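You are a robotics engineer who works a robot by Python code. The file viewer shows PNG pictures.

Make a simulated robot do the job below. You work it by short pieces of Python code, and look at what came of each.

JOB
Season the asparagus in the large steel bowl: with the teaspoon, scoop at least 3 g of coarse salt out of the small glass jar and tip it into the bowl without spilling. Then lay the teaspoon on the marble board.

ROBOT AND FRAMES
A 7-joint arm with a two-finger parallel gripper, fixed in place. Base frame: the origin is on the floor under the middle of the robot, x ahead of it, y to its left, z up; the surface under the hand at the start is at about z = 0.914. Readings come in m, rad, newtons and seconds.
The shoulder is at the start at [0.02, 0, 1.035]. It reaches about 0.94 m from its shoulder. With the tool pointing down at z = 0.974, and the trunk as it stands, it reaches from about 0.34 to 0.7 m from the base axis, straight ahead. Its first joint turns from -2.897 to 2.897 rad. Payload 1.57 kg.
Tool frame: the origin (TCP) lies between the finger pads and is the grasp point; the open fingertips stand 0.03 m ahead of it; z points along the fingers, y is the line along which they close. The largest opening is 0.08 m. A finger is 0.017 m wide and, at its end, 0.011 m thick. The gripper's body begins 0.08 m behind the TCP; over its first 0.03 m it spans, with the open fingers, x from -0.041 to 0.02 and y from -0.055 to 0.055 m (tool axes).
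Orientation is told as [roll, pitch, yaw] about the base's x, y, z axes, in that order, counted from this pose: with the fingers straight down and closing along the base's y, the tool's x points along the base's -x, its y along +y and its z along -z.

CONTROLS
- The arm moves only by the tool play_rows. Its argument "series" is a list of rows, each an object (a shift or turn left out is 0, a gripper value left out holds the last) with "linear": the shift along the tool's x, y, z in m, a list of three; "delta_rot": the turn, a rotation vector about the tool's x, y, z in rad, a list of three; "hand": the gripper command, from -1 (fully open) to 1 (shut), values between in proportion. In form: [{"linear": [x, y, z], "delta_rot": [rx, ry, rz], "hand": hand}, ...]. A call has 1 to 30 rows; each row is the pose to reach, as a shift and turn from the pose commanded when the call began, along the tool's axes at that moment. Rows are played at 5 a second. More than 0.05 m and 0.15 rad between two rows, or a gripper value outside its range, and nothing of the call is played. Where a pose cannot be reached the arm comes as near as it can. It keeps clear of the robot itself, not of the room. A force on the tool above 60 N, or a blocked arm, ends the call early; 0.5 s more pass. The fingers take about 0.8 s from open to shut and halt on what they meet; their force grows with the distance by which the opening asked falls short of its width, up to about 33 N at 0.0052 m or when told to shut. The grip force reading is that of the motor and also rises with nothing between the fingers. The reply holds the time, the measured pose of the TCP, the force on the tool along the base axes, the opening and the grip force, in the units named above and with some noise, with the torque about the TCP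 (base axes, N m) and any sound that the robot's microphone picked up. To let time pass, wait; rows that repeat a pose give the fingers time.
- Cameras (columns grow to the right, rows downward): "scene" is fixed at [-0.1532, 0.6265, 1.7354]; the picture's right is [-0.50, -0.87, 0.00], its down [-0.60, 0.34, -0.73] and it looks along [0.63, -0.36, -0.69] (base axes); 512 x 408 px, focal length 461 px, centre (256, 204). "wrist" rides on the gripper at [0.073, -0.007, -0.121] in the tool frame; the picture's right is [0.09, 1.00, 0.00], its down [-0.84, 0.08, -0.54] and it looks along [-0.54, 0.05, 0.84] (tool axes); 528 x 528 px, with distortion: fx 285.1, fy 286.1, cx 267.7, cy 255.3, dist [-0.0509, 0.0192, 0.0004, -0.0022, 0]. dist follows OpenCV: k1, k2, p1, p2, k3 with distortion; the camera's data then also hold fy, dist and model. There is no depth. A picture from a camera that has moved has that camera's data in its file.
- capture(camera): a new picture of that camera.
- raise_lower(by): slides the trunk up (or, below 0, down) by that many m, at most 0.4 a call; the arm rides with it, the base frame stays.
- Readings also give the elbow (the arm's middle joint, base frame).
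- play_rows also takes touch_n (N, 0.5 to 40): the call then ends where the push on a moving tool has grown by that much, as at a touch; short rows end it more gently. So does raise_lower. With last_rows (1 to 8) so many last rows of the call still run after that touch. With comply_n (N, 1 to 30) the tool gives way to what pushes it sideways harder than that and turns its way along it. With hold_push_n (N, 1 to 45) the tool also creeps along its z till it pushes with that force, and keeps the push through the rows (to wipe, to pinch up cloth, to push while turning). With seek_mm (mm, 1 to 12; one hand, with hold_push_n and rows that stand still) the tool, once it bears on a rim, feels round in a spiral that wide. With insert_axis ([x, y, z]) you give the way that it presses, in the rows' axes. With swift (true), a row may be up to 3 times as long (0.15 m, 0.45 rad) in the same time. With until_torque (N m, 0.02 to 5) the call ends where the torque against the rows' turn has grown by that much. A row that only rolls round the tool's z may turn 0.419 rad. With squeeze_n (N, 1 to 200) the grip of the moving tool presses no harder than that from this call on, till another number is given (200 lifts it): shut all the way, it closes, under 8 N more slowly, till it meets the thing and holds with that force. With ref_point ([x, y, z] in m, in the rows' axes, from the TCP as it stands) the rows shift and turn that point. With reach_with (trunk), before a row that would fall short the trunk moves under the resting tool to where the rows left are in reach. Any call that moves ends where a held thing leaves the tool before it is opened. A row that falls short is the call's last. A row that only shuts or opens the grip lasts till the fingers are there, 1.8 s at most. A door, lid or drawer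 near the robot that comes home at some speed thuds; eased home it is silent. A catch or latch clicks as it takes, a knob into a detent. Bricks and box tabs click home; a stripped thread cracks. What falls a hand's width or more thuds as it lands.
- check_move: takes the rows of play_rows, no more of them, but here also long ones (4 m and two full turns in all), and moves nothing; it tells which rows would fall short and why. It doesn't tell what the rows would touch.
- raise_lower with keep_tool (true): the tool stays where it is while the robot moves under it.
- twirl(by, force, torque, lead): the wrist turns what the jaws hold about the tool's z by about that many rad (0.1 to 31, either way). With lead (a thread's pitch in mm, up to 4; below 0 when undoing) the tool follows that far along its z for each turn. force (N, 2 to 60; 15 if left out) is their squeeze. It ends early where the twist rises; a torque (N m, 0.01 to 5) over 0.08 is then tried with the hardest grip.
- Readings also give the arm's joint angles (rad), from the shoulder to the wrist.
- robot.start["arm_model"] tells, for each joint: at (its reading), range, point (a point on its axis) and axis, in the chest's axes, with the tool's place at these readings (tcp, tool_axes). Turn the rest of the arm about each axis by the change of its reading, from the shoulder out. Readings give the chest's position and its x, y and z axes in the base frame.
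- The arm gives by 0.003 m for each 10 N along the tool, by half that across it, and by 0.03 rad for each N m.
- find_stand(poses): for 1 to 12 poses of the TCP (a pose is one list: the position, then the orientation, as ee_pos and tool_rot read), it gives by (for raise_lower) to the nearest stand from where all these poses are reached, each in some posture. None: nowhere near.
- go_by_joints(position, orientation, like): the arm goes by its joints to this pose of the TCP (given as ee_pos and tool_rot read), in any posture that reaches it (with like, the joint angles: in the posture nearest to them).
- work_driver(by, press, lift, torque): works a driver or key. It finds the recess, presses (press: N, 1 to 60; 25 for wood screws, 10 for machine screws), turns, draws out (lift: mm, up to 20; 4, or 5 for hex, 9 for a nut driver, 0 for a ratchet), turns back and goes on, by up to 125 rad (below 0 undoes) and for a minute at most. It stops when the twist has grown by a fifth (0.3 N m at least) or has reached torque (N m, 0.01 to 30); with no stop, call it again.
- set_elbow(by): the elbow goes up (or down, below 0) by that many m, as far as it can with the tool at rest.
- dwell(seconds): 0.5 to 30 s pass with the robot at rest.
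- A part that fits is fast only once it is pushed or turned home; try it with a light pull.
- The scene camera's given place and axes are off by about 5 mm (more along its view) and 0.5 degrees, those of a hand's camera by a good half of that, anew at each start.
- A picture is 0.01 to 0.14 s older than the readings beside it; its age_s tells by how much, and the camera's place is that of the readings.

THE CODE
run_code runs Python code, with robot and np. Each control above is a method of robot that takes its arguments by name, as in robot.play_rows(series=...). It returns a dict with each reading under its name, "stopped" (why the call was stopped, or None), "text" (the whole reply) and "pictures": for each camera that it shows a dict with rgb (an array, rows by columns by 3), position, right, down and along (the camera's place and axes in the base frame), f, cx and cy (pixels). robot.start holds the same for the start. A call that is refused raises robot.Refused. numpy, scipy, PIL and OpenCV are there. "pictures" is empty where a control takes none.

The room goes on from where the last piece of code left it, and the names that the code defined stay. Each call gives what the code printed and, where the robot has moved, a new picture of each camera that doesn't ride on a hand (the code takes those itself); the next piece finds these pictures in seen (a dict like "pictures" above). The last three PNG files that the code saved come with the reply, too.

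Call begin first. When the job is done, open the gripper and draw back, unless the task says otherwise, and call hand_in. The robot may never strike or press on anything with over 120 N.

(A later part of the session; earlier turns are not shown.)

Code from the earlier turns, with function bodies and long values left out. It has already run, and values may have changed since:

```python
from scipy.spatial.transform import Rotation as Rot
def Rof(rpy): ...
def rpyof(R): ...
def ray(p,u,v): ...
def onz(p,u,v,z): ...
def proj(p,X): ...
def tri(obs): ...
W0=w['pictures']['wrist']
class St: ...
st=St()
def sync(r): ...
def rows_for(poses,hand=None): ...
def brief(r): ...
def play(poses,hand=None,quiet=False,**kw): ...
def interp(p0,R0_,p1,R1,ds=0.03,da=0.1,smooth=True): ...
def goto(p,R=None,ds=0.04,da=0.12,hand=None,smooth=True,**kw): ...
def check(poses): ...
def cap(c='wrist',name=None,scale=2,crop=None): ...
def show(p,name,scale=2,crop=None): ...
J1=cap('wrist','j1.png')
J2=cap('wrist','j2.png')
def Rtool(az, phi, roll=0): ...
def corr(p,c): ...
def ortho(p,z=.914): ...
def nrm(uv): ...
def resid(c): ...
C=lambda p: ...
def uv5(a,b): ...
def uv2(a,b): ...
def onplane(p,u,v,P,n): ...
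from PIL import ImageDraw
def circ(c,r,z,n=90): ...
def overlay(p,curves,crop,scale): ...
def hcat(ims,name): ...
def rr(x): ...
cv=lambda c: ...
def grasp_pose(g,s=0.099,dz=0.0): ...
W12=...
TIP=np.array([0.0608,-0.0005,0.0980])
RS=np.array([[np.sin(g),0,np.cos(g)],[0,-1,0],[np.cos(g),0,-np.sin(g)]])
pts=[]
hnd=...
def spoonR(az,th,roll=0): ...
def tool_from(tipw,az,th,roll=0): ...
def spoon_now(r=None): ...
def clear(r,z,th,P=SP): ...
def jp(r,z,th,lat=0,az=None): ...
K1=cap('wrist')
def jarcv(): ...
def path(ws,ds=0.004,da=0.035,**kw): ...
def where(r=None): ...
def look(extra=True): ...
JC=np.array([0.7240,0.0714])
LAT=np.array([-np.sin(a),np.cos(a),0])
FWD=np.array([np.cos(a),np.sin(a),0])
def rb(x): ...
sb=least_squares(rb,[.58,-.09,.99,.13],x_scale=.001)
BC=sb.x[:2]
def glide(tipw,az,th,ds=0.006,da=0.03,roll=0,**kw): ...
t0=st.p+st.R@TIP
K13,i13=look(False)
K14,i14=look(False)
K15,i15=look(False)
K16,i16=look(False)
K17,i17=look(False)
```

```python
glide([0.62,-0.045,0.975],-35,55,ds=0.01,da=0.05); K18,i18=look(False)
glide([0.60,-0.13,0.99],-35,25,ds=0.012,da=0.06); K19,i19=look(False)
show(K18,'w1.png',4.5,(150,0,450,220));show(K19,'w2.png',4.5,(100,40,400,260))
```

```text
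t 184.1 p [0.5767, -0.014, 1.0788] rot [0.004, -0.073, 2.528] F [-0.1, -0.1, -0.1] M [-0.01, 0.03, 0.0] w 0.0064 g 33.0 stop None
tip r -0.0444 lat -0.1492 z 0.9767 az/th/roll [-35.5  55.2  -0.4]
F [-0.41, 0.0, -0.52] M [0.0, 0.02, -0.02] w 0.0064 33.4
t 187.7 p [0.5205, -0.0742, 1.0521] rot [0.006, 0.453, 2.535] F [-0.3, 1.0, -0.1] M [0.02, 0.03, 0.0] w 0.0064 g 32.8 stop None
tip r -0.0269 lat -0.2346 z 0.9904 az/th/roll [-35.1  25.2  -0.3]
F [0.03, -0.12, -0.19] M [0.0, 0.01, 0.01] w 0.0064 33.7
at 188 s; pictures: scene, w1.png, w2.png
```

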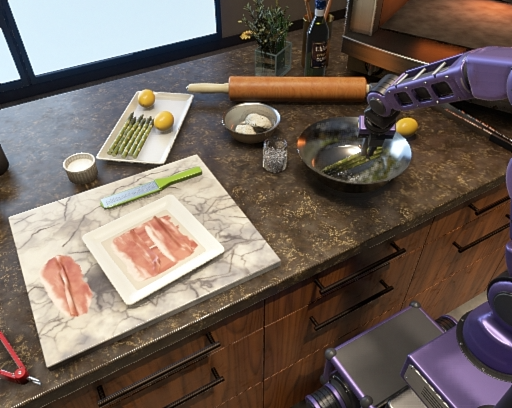

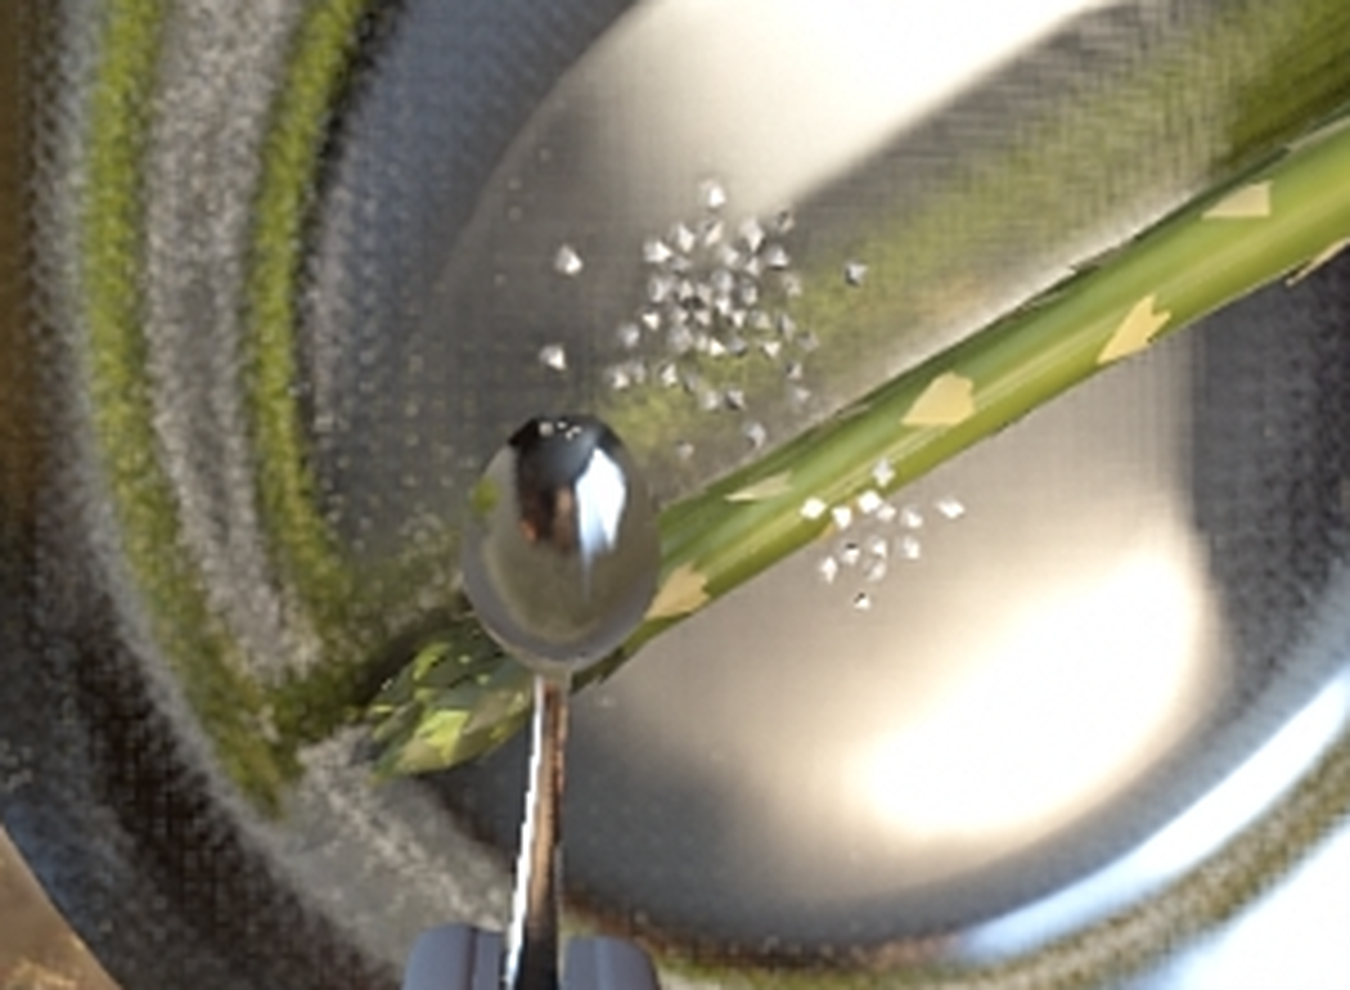

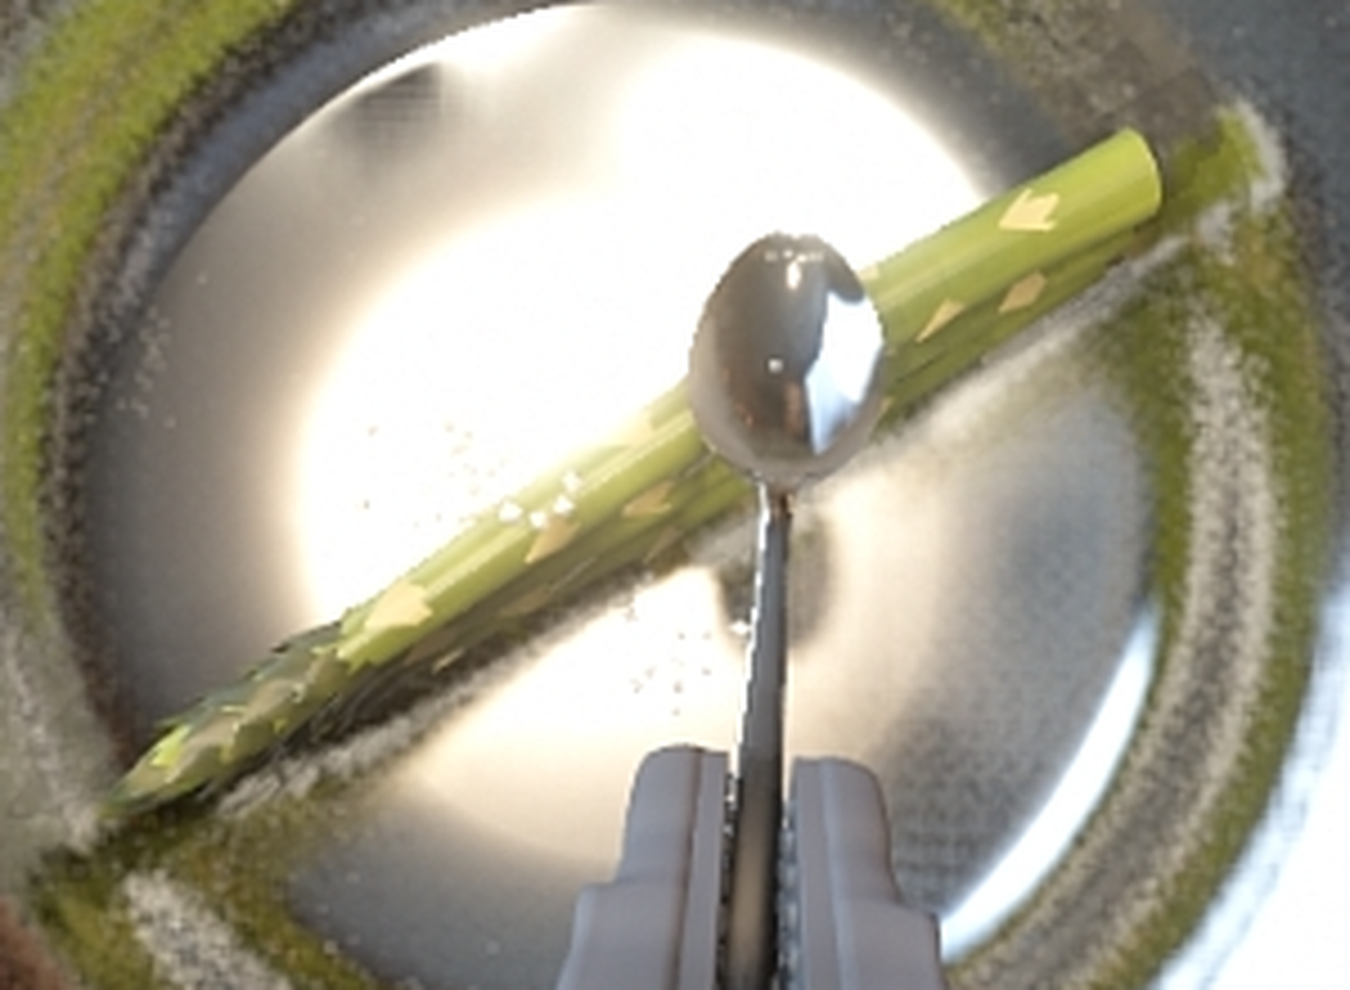

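```python
glide([0.60,-0.09,1.045],-33,25,ds=0.012,da=0.06)
glide([*(JC+FWD[:2]*-0.005),1.04],-25,38,ds=0.015,da=0.06); K20,i20=look()
ims=[overlay(p,[],(235,80,315,320),4.5) for p in (W12,K1,K14,K19,K20)]
for im in ims:
    d=ImageDraw.Draw(im)
    for y in range(0,1080,45): d.line((0,y,12,y),fill='red');d.text((14,y-5),str(80+y//45*10),fill='yellow')
hcat(ims,'w.png'); i20.save('w1.png')
```

```text
t 190.2 p [0.5208, -0.0363, 1.1072] rot [0.009, 0.451, 2.571] F [-0.2, 0.3, 0.4] M [0.0, 0.01, -0.02] w 0.0064 g 33.5 stop None
t 194.8 p [0.6464, 0.1074, 1.1215] rot [0.002, 0.229, 2.706] F [-0.3, 0.4, -0.5] M [-0.03, 0.0, -0.01] w 0.0064 g 33.0 stop None
tip r -0.0040 lat 0.0002 z 1.0396 az/th/roll [-25.1  37.9  -0.1]
F [0.54, -0.15, -0.23] M [0.01, 0.01, 0.01] w 0.0064 32.9
at 195 s; pictures: scene, w.png, w1.png
```

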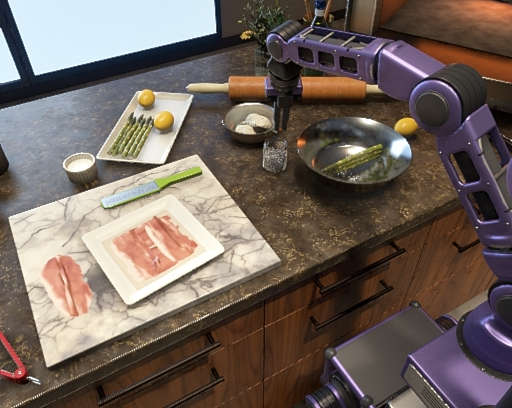

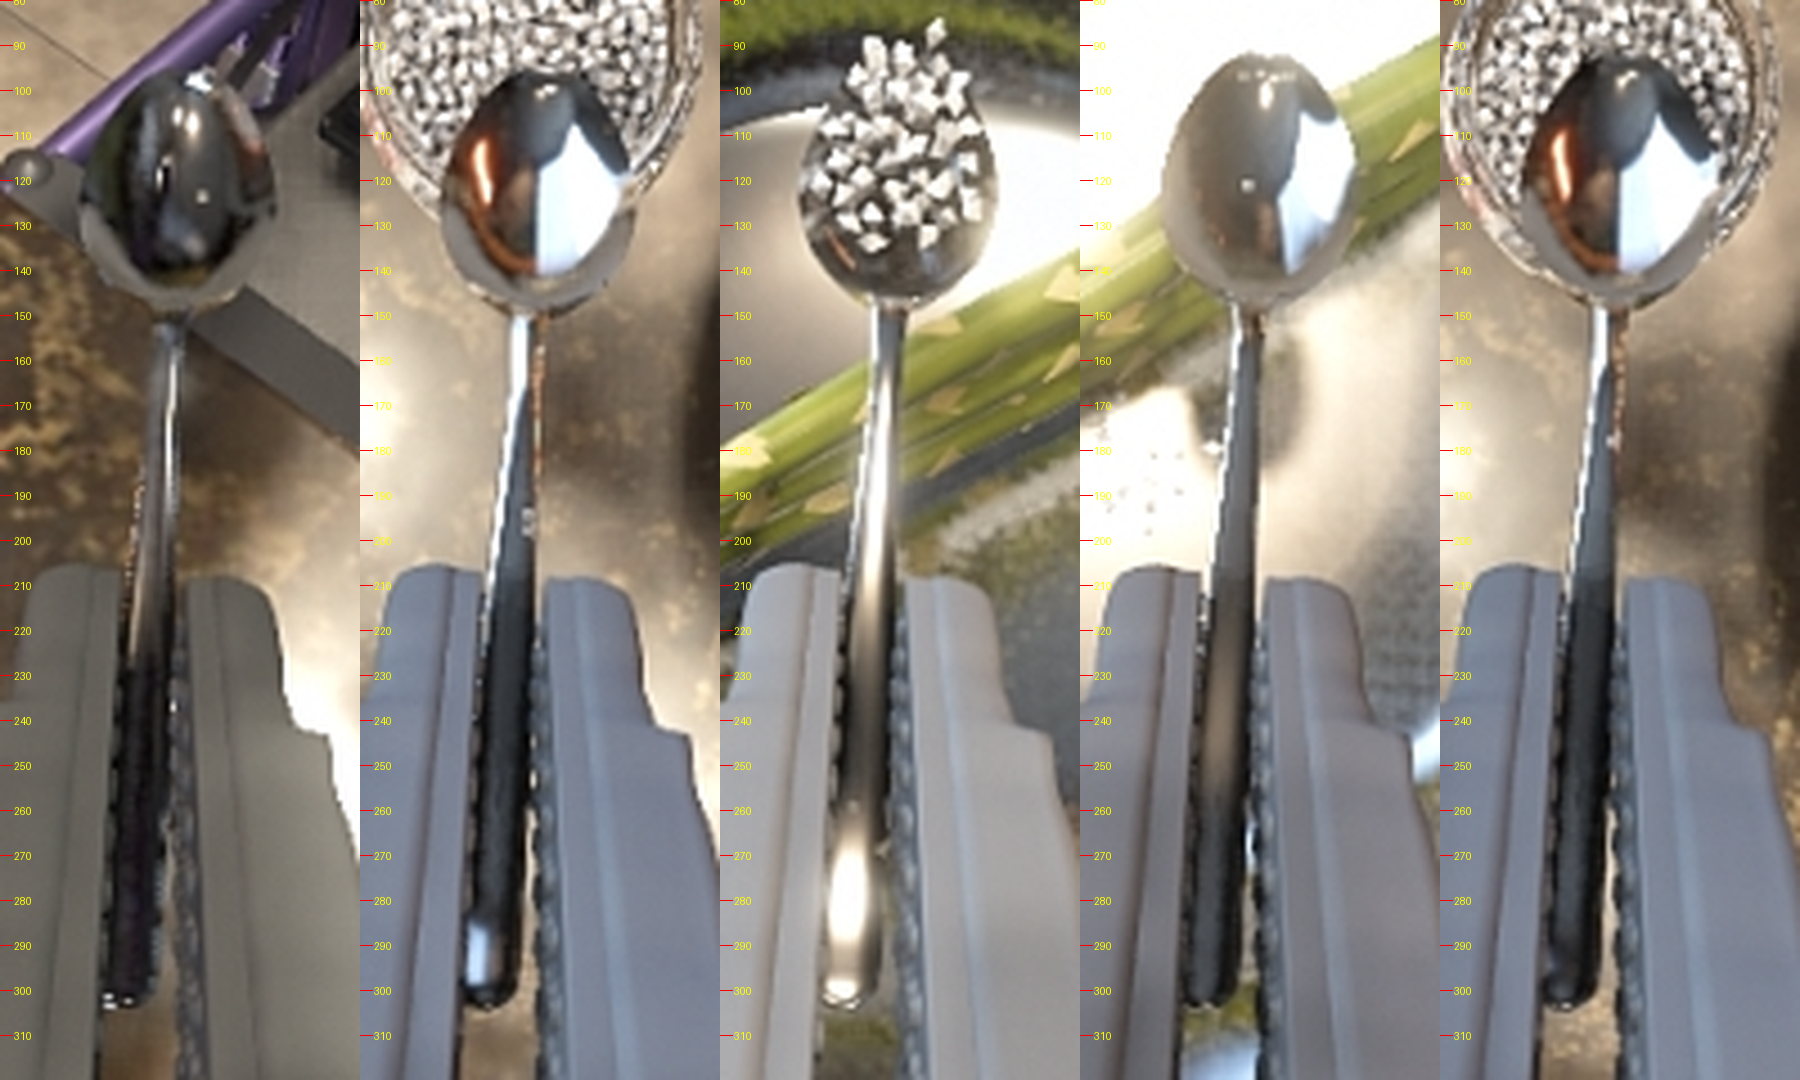

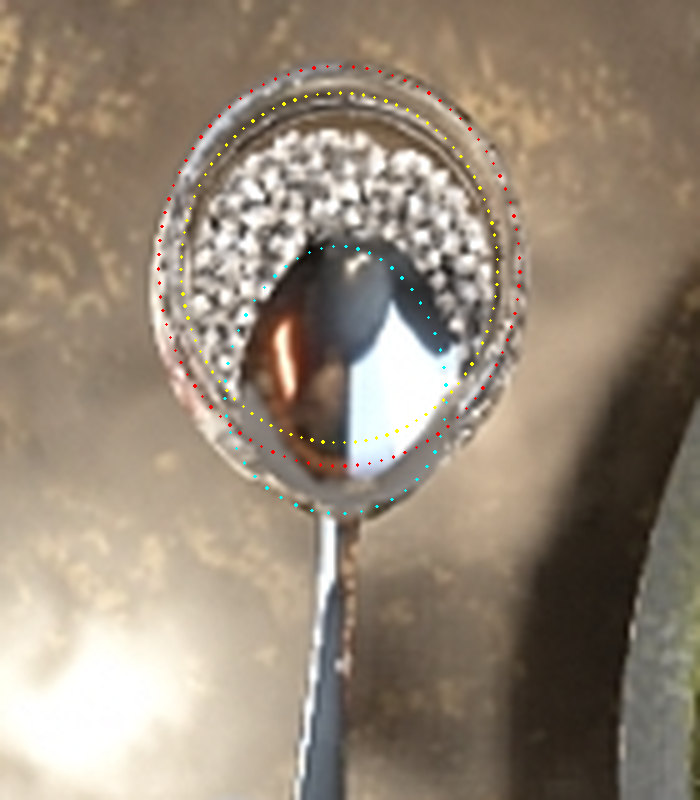

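```python
piv=TIP+RS@np.array([-0.099,0,-0.005]); Q=Rot.from_rotvec(RS[:,1]*np.radians(-1.8)).as_matrix()
TIP=piv+Q@(TIP-piv); RS=Q@RS; print(TIP,RS)
fing=[RS.T@(np.array([x,y,z])-TIP) for x in np.linspace(-.0085,.0085,5) for y in np.linspace(-.015,.015,5) for z in (0.03,0.02,0.01)]
SP=np.array(pts+hnd+fing)
w2=[(0.006,1.015,44),(0.007,0.99,49),(0.007,0.975,53),(0.007,0.958,55),(0.0125,0.946,55),(0.018,0.939,55),(0.0225,0.935,54.5),(0.0255,0.934,53.5),(0.026,0.938,51),(0.026,0.945,47.5),(0.026,0.955,40.5),(0.0245,0.963,34.5),(0.0215,0.973,26.5),(0.0215,0.985,15),(0.0215,0.995,5),(0.021,1.004,0)]
print([round(float(clear(*w_,P=SP))*1000,1) for w_ in w2]); check([jp(*w_) for w_ in w2])
play(path(w2[:4],ds=0.005)); _,ia_=look()
play(path(w2[4:7],ds=0.0012),touch_n=4); _,ib_=look()
hcat([ia_,ib_],'w.png')
```

```text
[ 0.0631 -0.0005  0.0959] [[ 0.6534  0.      0.757 ]
 [ 0.     -1.      0.    ]
 [ 0.757   0.     -0.6534]]
[28.6, 11.8, 6.8, 6.6, 4.6, 3.4, 3.0, 2.8, 2.9, 3.8, 3.9, 3.9, 3.9, 4.0, 4.6, 8.4]
would fall short: row 5, 6, 7, 8 (row 5: the arm is stretched; short by 0.008 m and 0.0 rad; another posture of the arm reaches the last pose; with reach_with the robot looks for a place from which the rows are in reach)
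t 199.9 p [0.6815, 0.09, 1.0591] rot [0.003, -0.1, 2.705] F [0.4, -0.5, -1.1] M [0.0, 0.03, 0.01] w 0.0064 g 32.7 stop None
tip r 0.0067 lat -0.0009 z 0.9574 az/th/roll [-25.2  54.9  -0.3]
F [0.46, 0.16, -0.07] M [-0.01, -0.01, 0.0] w 0.0064 33.5
DEV 0.023644382900445862 time: 201.8
ee_pos: [0.6822, 0.0898, 1.0552]
tool_rot: [0.003, -0.1, 2.705]
wrist_force: [0.5, -0.5, -0.2]
moment: [0.01, -0.01, 0.01]
width: 0.0064
grasp_force: 33.3
joint angles: [-0.112, 1.203, 0.054, 0.204, 0.003, 1.82, -2.571]
elbow: [0.3667, 0.0392, 1.189]
out of reach, approached as far as the arm can: row 5 (row 5: the arm is stretched; short by 0.003 m and 0.0 rad)
joints allow a turn about the tool's z of: [5.585, -0.349]
trunk travel left (down, up): [-0.107, 0.008]
chest position: [-0.0009, 0.0009, 1.0905]
chest axes: [[1.0, 0.0, 0.0], [0.0, 1.0, 0.0], [0.0, 0.0, 1.0]]
t 201.8 p [0.6822, 0.0898, 1.0552] rot [0.003, -0.1, 2.705] F [0.5, -0.5, -0.2] M [0.01, -0.01, 0.01] w 0.0064 g 33.3 stop None
tip r 0.0076 lat -0.0010 z 0.9536 az/th/roll [-25.2  54.9  -0.3]
F [-0.25, -0.23, -0.44] M [-0.02, 0.02, -0.01] w 0.0064 33.1
at 202 s; pictures: scene, w.png
```

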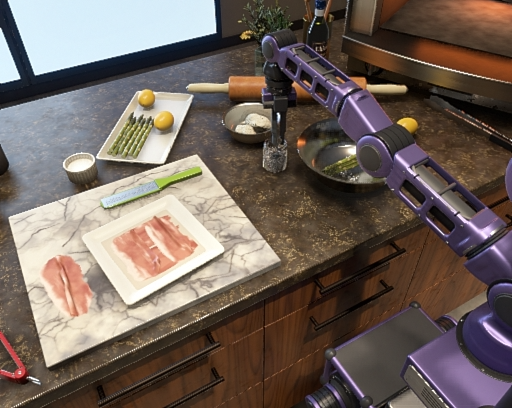

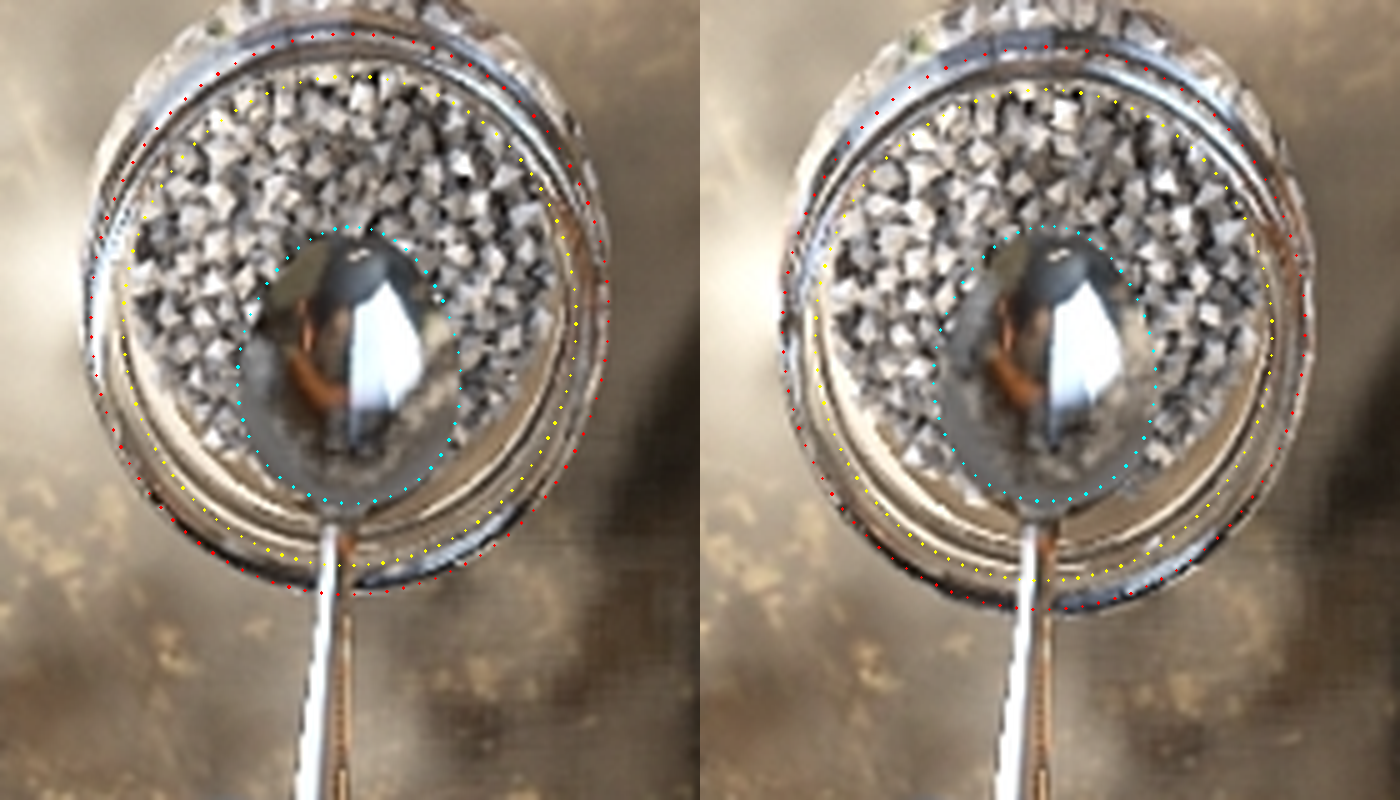

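```python
sync(st.r)
play(path([(0.008,0.957,52)],ds=0.0015,da=0.012)); _,ia_=look(); print(st.r['joint angles'], st.p-st.r['ee_pos'])
w3=[(0.0085,0.953,53.3),(0.014,0.946,53.3),(0.020,0.940,53.3),(0.0255,0.935,53),(0.026,0.938,51),(0.026,0.945,47.5),(0.026,0.955,40.5),(0.0245,0.963,34.5),(0.0215,0.973,26.5),(0.0215,0.985,15),(0.0215,0.995,5),(0.021,1.004,0)]
print([round(float(clear(*w_,P=SP))*1000,1) for w_ in w3]); check([jp(*w_) for w_ in w3])
ia_.save('w.png')
```

```text
t 203.9 p [0.6783, 0.0923, 1.0548] rot [-0.003, -0.049, 2.704] F [0.2, 0.4, -0.6] M [0.0, 0.0, 0.01] w 0.0064 g 33.4 stop None
tip r 0.0077 lat 0.0002 z 0.9554 az/th/roll [-25.1  52.2   0. ]
F [-0.15, 0.13, -0.4] M [-0.01, 0.0, 0.01] w 0.0064 32.9
[-0.12, 1.0, 0.033, 0.606, 0.003, 1.578, -2.567] [-0.0002 -0.0002  0.0014]
[4.8, 3.8, 3.3, 3.0, 2.9, 3.8, 3.9, 3.9, 3.9, 4.0, 4.6, 8.4]
every row is in reach
at 204 s; pictures: scene, w.png
```

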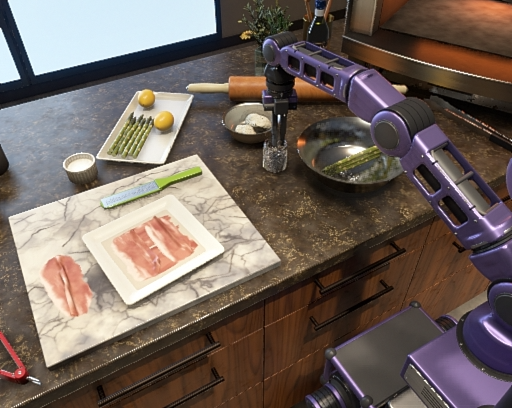

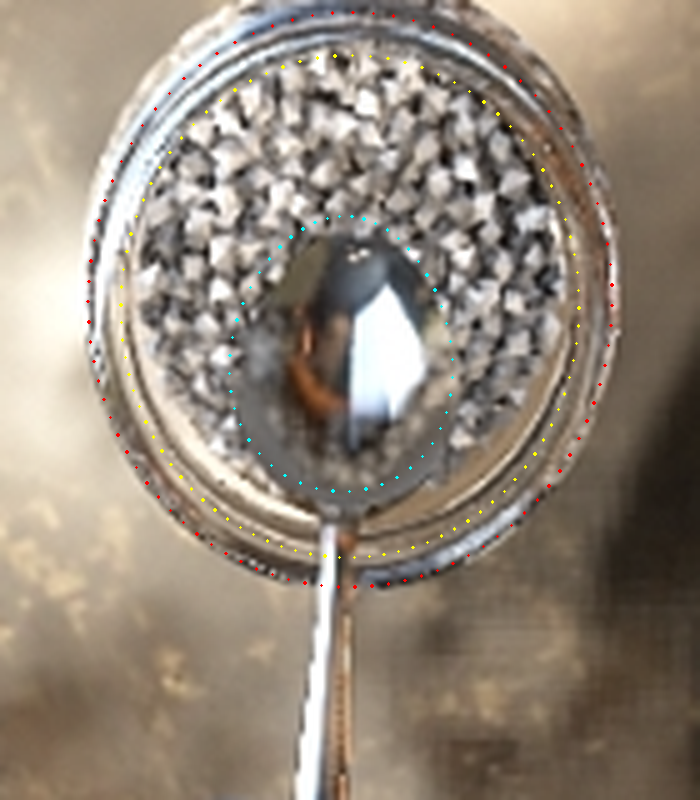

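```python
st.p=st.p-np.array([0,0,0.0006])
r=play(path(w3[:2],ds=0.0012,da=0.012),touch_n=4); _,ia_=look()
if not r['stopped'] and 'out of reach' not in r['text']:
    r=play(path(w3[2:4],ds=0.0012,da=0.012),touch_n=4)
_,ib_=look()
hcat([ia_,ib_],'w.png')
```

```text
t 207.0 p [0.6872, 0.0878, 1.0467] rot [0.003, -0.074, 2.707] F [-0.2, -0.6, 0.7] M [0.01, 0.0, 0.04] w 0.0064 g 32.8 stop None
tip r 0.0154 lat -0.0004 z 0.9467 az/th/roll [-25.1  53.4  -0.3]
F [-0.03, 0.06, 0.06] M [-0.03, 0.01, -0.01] w 0.0064 33.2
t 211.4 p [0.695, 0.0843, 1.0355] rot [-0.001, -0.069, 2.705] F [-0.2, -0.9, 1.0] M [-0.04, -0.02, 0.02] w 0.0064 g 33.1 stop None
tip r 0.0247 lat 0.0001 z 0.9356 az/th/roll [-24.9  53.2   0.1]
F [-0.1, 0.03, 0.61] M [-0.02, -0.02, -0.03] w 0.0064 33.3
at 212 s; pictures: scene, w.png
```

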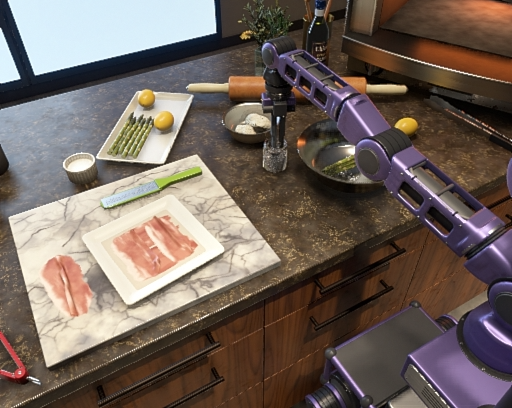

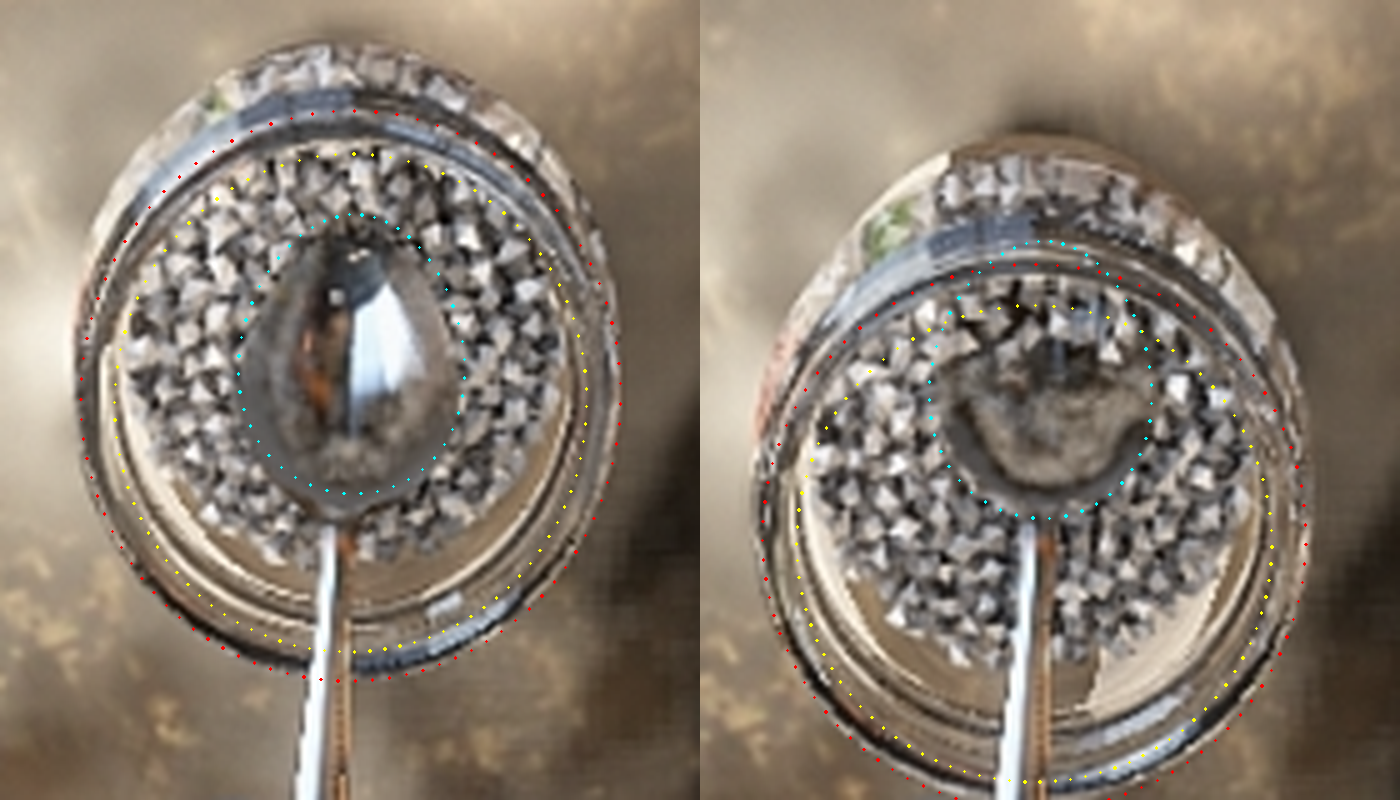

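```python
r=play(path([(0.027,0.934,53),(0.0275,0.938,50.5),(0.027,0.945,47)],ds=0.0012,da=0.015),touch_n=4); _,ia_=look()
r=play(path([(0.0265,0.955,40.5)]+w3[7:9],ds=0.0018,da=0.02),touch_n=4); _,ib_=look()
r=play(path(w3[9:],ds=0.002,da=0.022),touch_n=4); K21,ic_=look()
hcat([ia_,ib_,ic_],'w.png')
```

```text
t 218.2 p [0.6879, 0.0883, 1.0376] rot [0.0, 0.035, 2.703] F [-0.7, 0.1, -0.3] M [0.02, 0.02, -0.01] w 0.0064 g 32.7 stop None
tip r 0.0262 lat -0.0001 z 0.9440 az/th/roll [-25.1  47.2   0. ]
F [-0.08, -0.14, -0.11] M [0.02, 0.01, 0.0] w 0.0064 33.0
t 223.1 p [0.6554, 0.1024, 1.0375] rot [0.003, 0.393, 2.704] F [0.0, -0.5, -0.5] M [0.01, 0.05, 0.01] w 0.0064 g 33.3 stop None
tip r 0.0198 lat -0.0006 z 0.9726 az/th/roll [-25.1  26.8  -0.2]
F [0.12, 0.12, -0.18] M [0.02, 0.01, 0.01] w 0.0064 33.0
t 228.7 p [0.6397, 0.1118, 1.02] rot [0.002, 0.86, 2.708] F [0.1, 0.1, -1.4] M [0.0, -0.01, 0.03] w 0.0064 g 32.9 stop None
tip r 0.0206 lat 0.0011 z 1.0051 az/th/roll [-25.   -0.1  -0.1]
F [0.53, 0.57, 0.13] M [0.0, 0.02, 0.02] w 0.0064 33.1
at 229 s; pictures: scene
```

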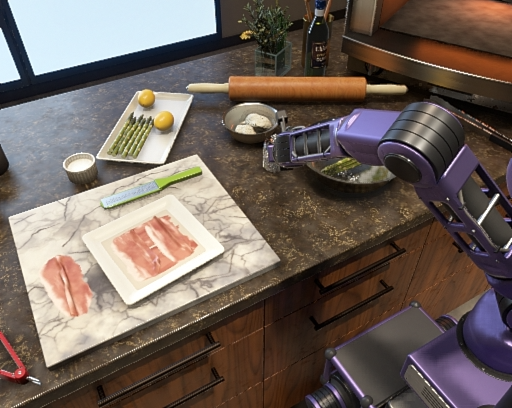

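View /workdir/runs/start0/w.png

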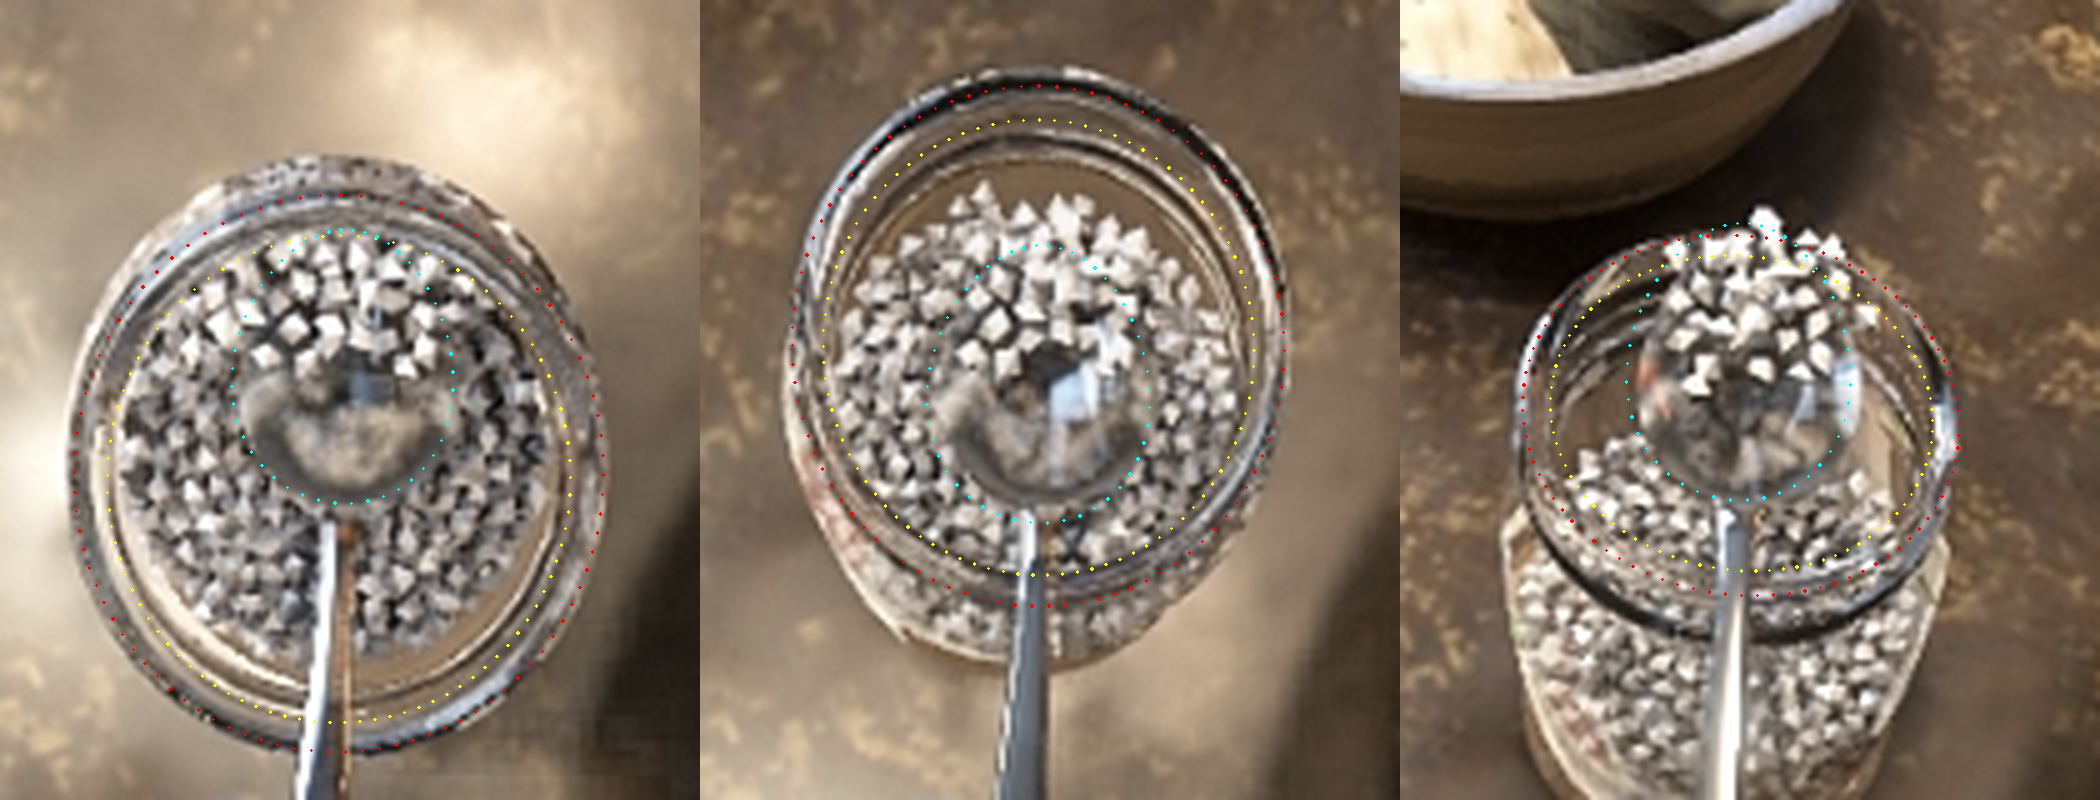

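```python
play(path([(0.018,1.007,-3),(0.016,1.014,-10)],ds=0.002,da=0.025)); _,ia_=look(False)
p0,Rr=st.p.copy(),st.R.copy()
play([(p0+FWD*x,Rr) for x in (0.003,-0.003,0.003,-0.003,0,0)]+[(p0+LAT*x,Rr) for x in (0.003,-0.003,0.003,-0.003,0,0)]); _,ib_=look(False)
hcat([ia_,ib_],'w.png'); print(st.r['joint angles'],st.r['elbow'])
t0=st.p+st.R@TIP
check([tool_from([t0[0],t0[1],1.045],-25,-5),tool_from([0.67,-0.01,1.045],-30,-5),tool_from([0.60,-0.085,1.04],-35,0),tool_from([0.587,-0.11,0.99],-35,20),tool_from([0.585,-0.11,0.985],-35,72)])
```

```text
t 231.4 p [0.6356, 0.1136, 1.0081] rot [0.007, 1.03, 2.711] F [0.8, -0.8, -0.7] M [0.03, 0.05, -0.03] w 0.0064 g 33.0 stop None
tip r 0.0167 lat 0.0012 z 1.0124 az/th/roll [-25.1  -9.8  -0.3]
F [-0.17, 0.2, -0.45] M [0.02, 0.05, 0.01] w 0.0064 32.7
t 234.6 p [0.6345, 0.1129, 1.0089] rot [0.009, 1.03, 2.711] F [0.3, -1.0, -0.9] M [0.02, 0.0, 0.03] w 0.0064 g 32.7 stop None
tip r 0.0160 lat 0.0001 z 1.0136 az/th/roll [-25.1  -9.8  -0.3]
F [0.18, -0.24, -0.67] M [0.05, -0.01, 0.04] w 0.0064 32.7
[-1.185, 0.92, -1.066, 1.859, -0.857, 0.106, -1.251] [0.1599, 0.263, 1.2973]
every row is in reach
at 235 s; pictures: scene, w.png
```

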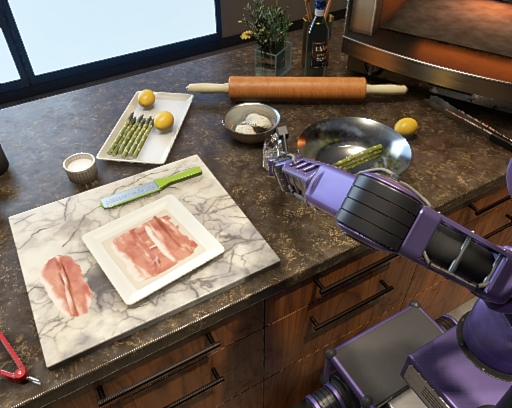

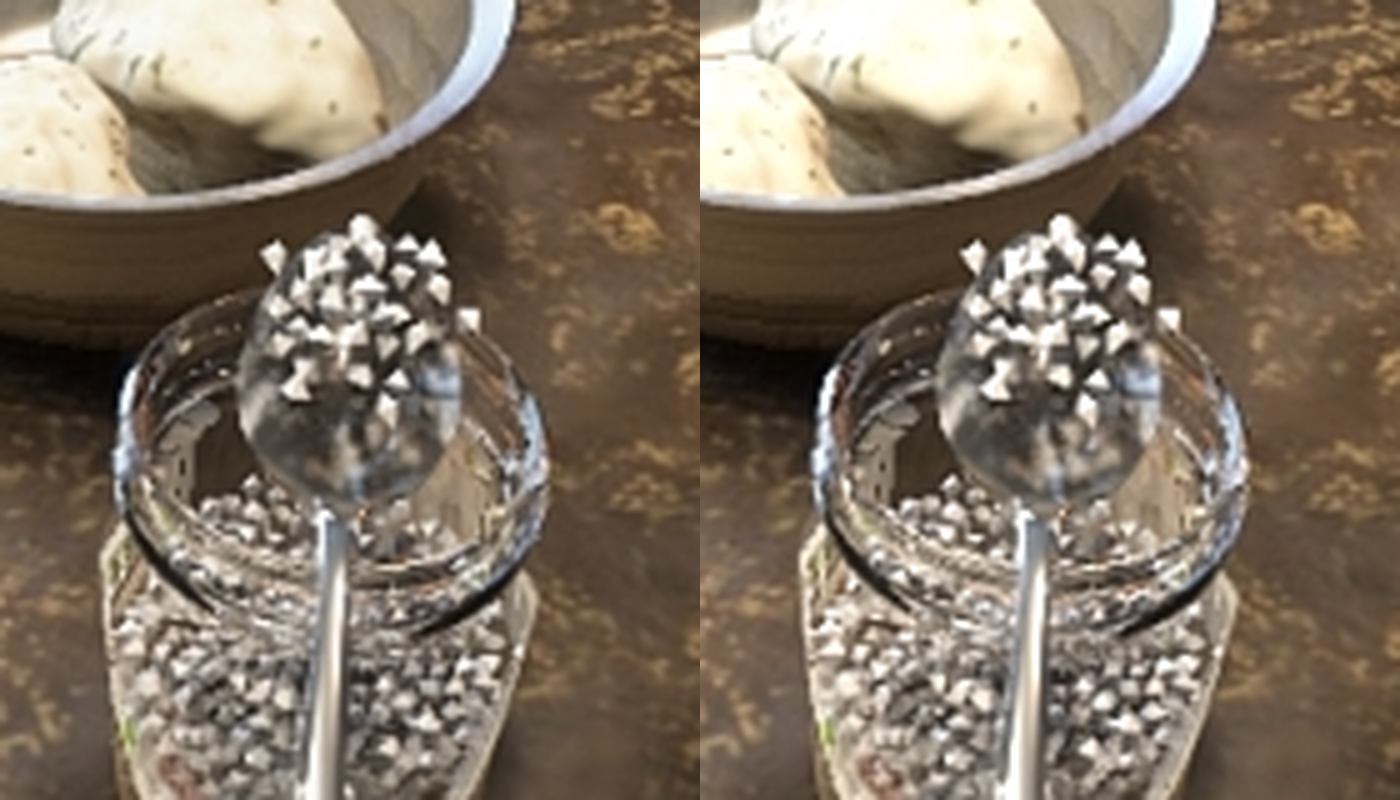

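```python
play(path([(0.017,1.010,1)],ds=0.002,da=0.02)); print(st.r['joint angles'],st.r['elbow'])
r=robot.set_elbow(by=0.08); print(r['text']); st.r=r
_,ia_=look(False); ia_.save('w.png')
```

```text
t 237.4 p [0.6353, 0.1124, 1.028] rot [-0.005, 0.839, 2.708] F [0.2, 0.0, 0.2] M [0.0, 0.04, 0.0] w 0.0064 g 33.2 stop None
[-0.857, 0.62, -0.641, 1.772, -0.784, 0.344, -1.607] [0.1915, 0.1617, 1.3717]
time: 238.2
ee_pos: [0.6352, 0.1126, 1.0279]
tool_rot: [-0.005, 0.839, 2.706]
wrist_force: [-0.1, 0.9, -0.7]
moment: [0.02, 0.01, 0.0]
width: 0.0064
grasp_force: 32.9
joint angles: [-0.757, 0.581, -0.503, 1.77, -0.949, 0.4, -1.489]
elbow: [0.1958, 0.1415, 1.3741]
out of reach, approached as far as the arm can: row 1
trunk travel left (down, up): [-0.107, 0.008]
chest position: [0.0003, 0.0001, 1.091]
chest axes: [[1.0, 0.0, 0.0], [0.0, 1.0, 0.0001], [0.0, -0.0001, 1.0]]
tip r 0.0156 lat 0.0010 z 1.0107 az/th/roll [-24.7   1.1   0.2]
F [-0.3, -0.23, -0.33] M [0.01, 0.04, -0.02] w 0.0064 32.7
at 239 s; pictures: scene, w.png
```

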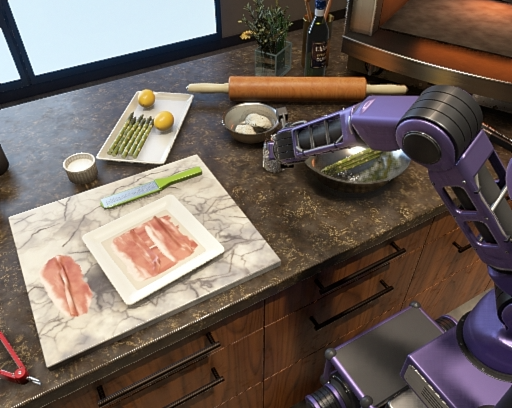

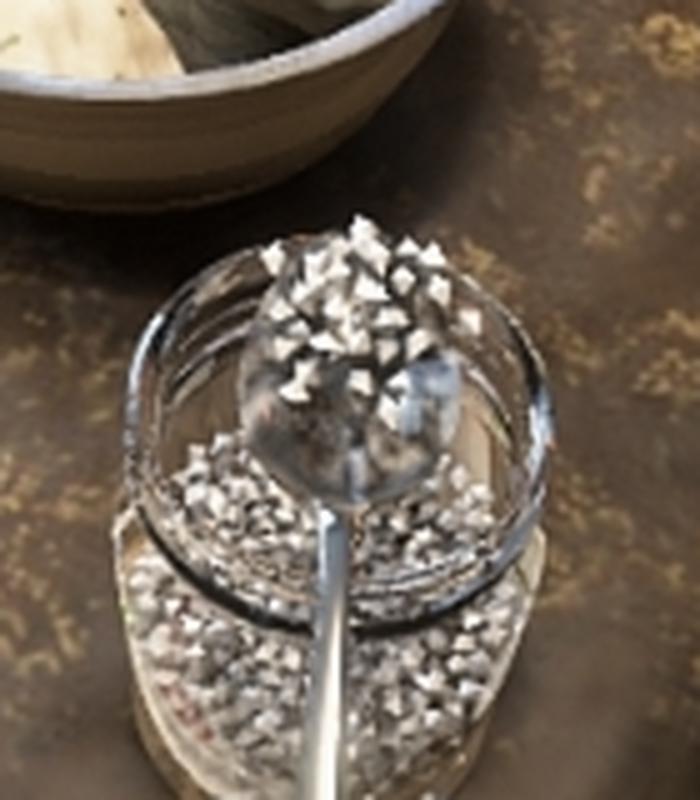

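```python
t0=st.p+st.R@TIP
glide([t0[0],t0[1],1.04],-30,1,ds=0.003,da=0.015); print(st.r['joint angles'])
glide([0.675,-0.015,1.04],-36,1,ds=0.005); _,ia_=look(False); print(st.r['joint angles'])
glide([0.595,-0.10,1.035],-38,5,ds=0.006); _,ib_=look(False); print(st.r['joint angles'])
hcat([ia_,ib_],'w.png')
```

```text
t 242.3 p [0.64, 0.1191, 1.0568] rot [-0.003, 0.839, 2.61] F [0.1, -0.3, -0.1] M [-0.01, 0.01, -0.02] w 0.0064 g 33.2 stop None
[-0.728, 0.569, -0.438, 1.667, -0.843, 0.571, -1.557]
t 248.7 p [0.5833, 0.0515, 1.0568] rot [0.004, 0.843, 2.516] F [0.4, 0.8, -1.2] M [0.01, 0.06, -0.03] w 0.0064 g 32.8 stop None
tip r -0.0076 lat -0.0986 z 1.0400 az/th/roll [-36.    0.9  -0.2]
F [-0.22, 0.13, -0.35] M [0.01, 0.01, 0.01] w 0.0064 32.9
[-0.796, 0.433, -0.559, 1.915, -0.979, 0.539, -1.391]
t 255.4 p [0.5052, -0.0304, 1.0604] rot [0.002, 0.769, 2.48] F [-0.5, -0.1, -0.1] M [0.03, 0.03, 0.0] w 0.0064 g 32.5 stop None
tip r -0.0459 lat -0.2092 z 1.0354 az/th/roll [-38.    5.1  -0.1]
F [0.34, 0.22, -0.56] M [0.04, 0.03, -0.03] w 0.0064 32.5
[-0.763, 0.195, -0.634, 2.183, -1.091, 0.485, -1.395]
at 256 s; pictures: scene, w.png
```

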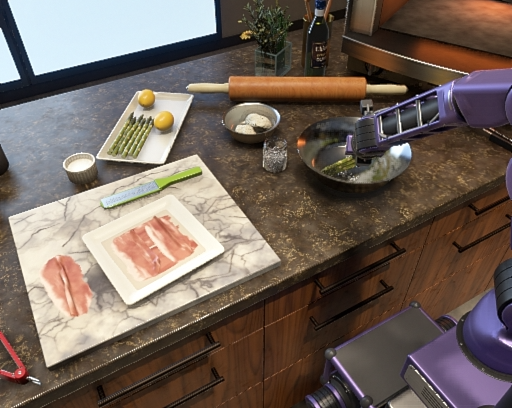

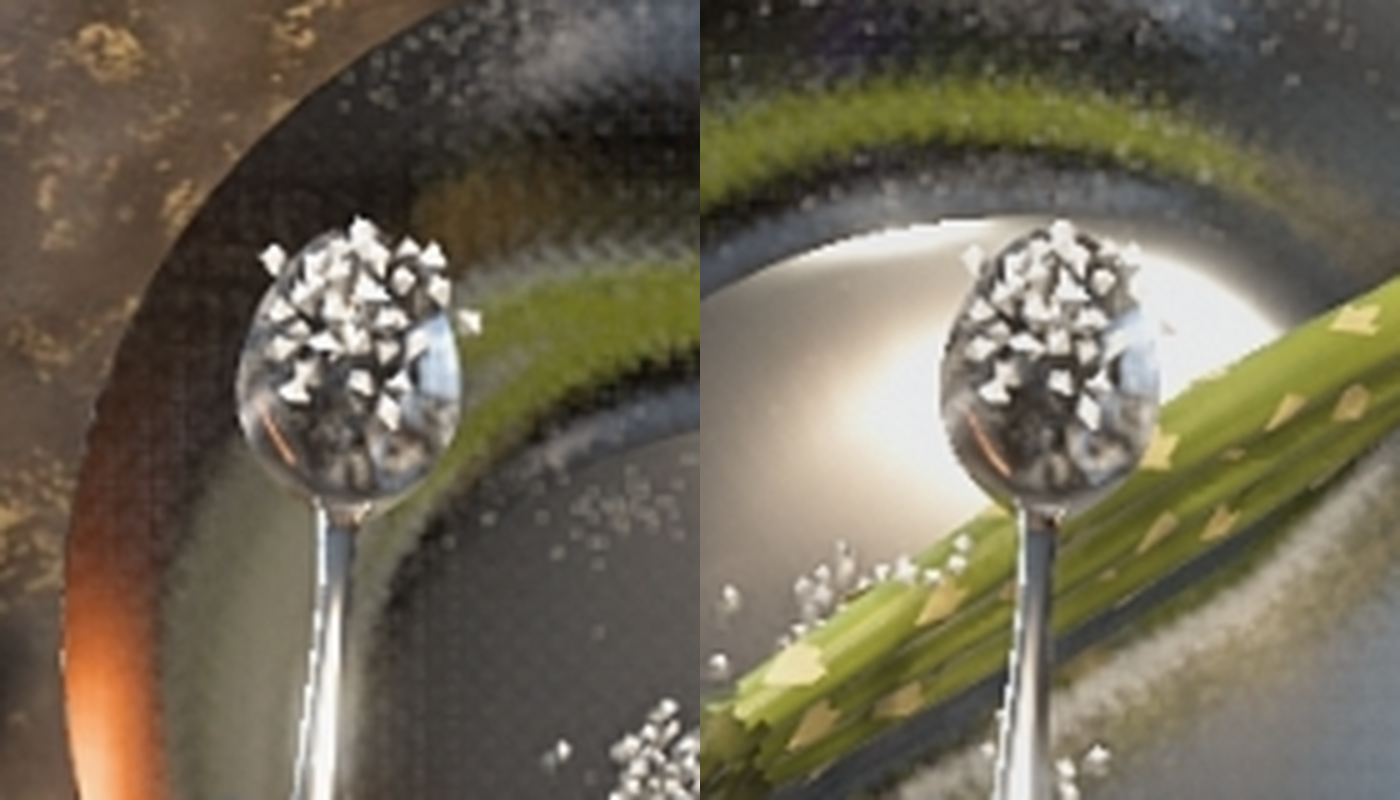

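```python
glide([0.586,-0.115,0.99],-38,22,ds=0.005,da=0.03)
glide([0.586,-0.115,0.984],-38,50,da=0.03)
glide([0.586,-0.115,0.984],-38,71,da=0.03); K22,ia_=look(False); print(st.r['joint angles'])
glide([0.635,-0.06,0.985],-38,55,ds=0.01,da=0.05); K23,ib_=look(False)
ia_.save('w0.png');show(K23,'w1.png',4.5,(170,0,470,220))
```

```text
t 259.0 p [0.5069, -0.0527, 1.0463] rot [0.003, 0.473, 2.481] F [-0.1, 0.1, 0.2] M [0.0, 0.02, -0.02] w 0.0064 g 32.5 stop None
t 264.3 p [0.5378, -0.0777, 1.0815] rot [-0.001, -0.014, 2.478] F [0.4, -0.8, 0.5] M [0.03, 0.02, 0.01] w 0.0064 g 33.0 stop None
t 268.4 p [0.5679, -0.1011, 1.0977] rot [0.004, -0.379, 2.478] F [-0.1, 0.2, -0.8] M [-0.02, 0.04, -0.01] w 0.0064 g 33.2 stop None
tip r -0.0462 lat -0.2277 z 0.9852 az/th/roll [-38.8  70.9  -1. ]
F [-0.14, -0.16, -0.46] M [0.01, 0.01, 0.0] w 0.0064 32.7
[0.15, 0.794, -0.194, 0.925, 0.267, 1.789, -2.78]
t 271.9 p [0.5934, -0.027, 1.0879] rot [0.005, -0.099, 2.478] F [0.6, 0.4, -0.2] M [0.02, 0.03, 0.01] w 0.0064 g 33.0 stop None
tip r -0.0252 lat -0.1562 z 0.9861 az/th/roll [-38.2  55.1  -0.4]
F [-0.05, -0.13, -0.25] M [-0.02, 0.01, -0.01] w 0.0064 32.5
at 272 s; pictures: scene, w0.png, w1.png
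```

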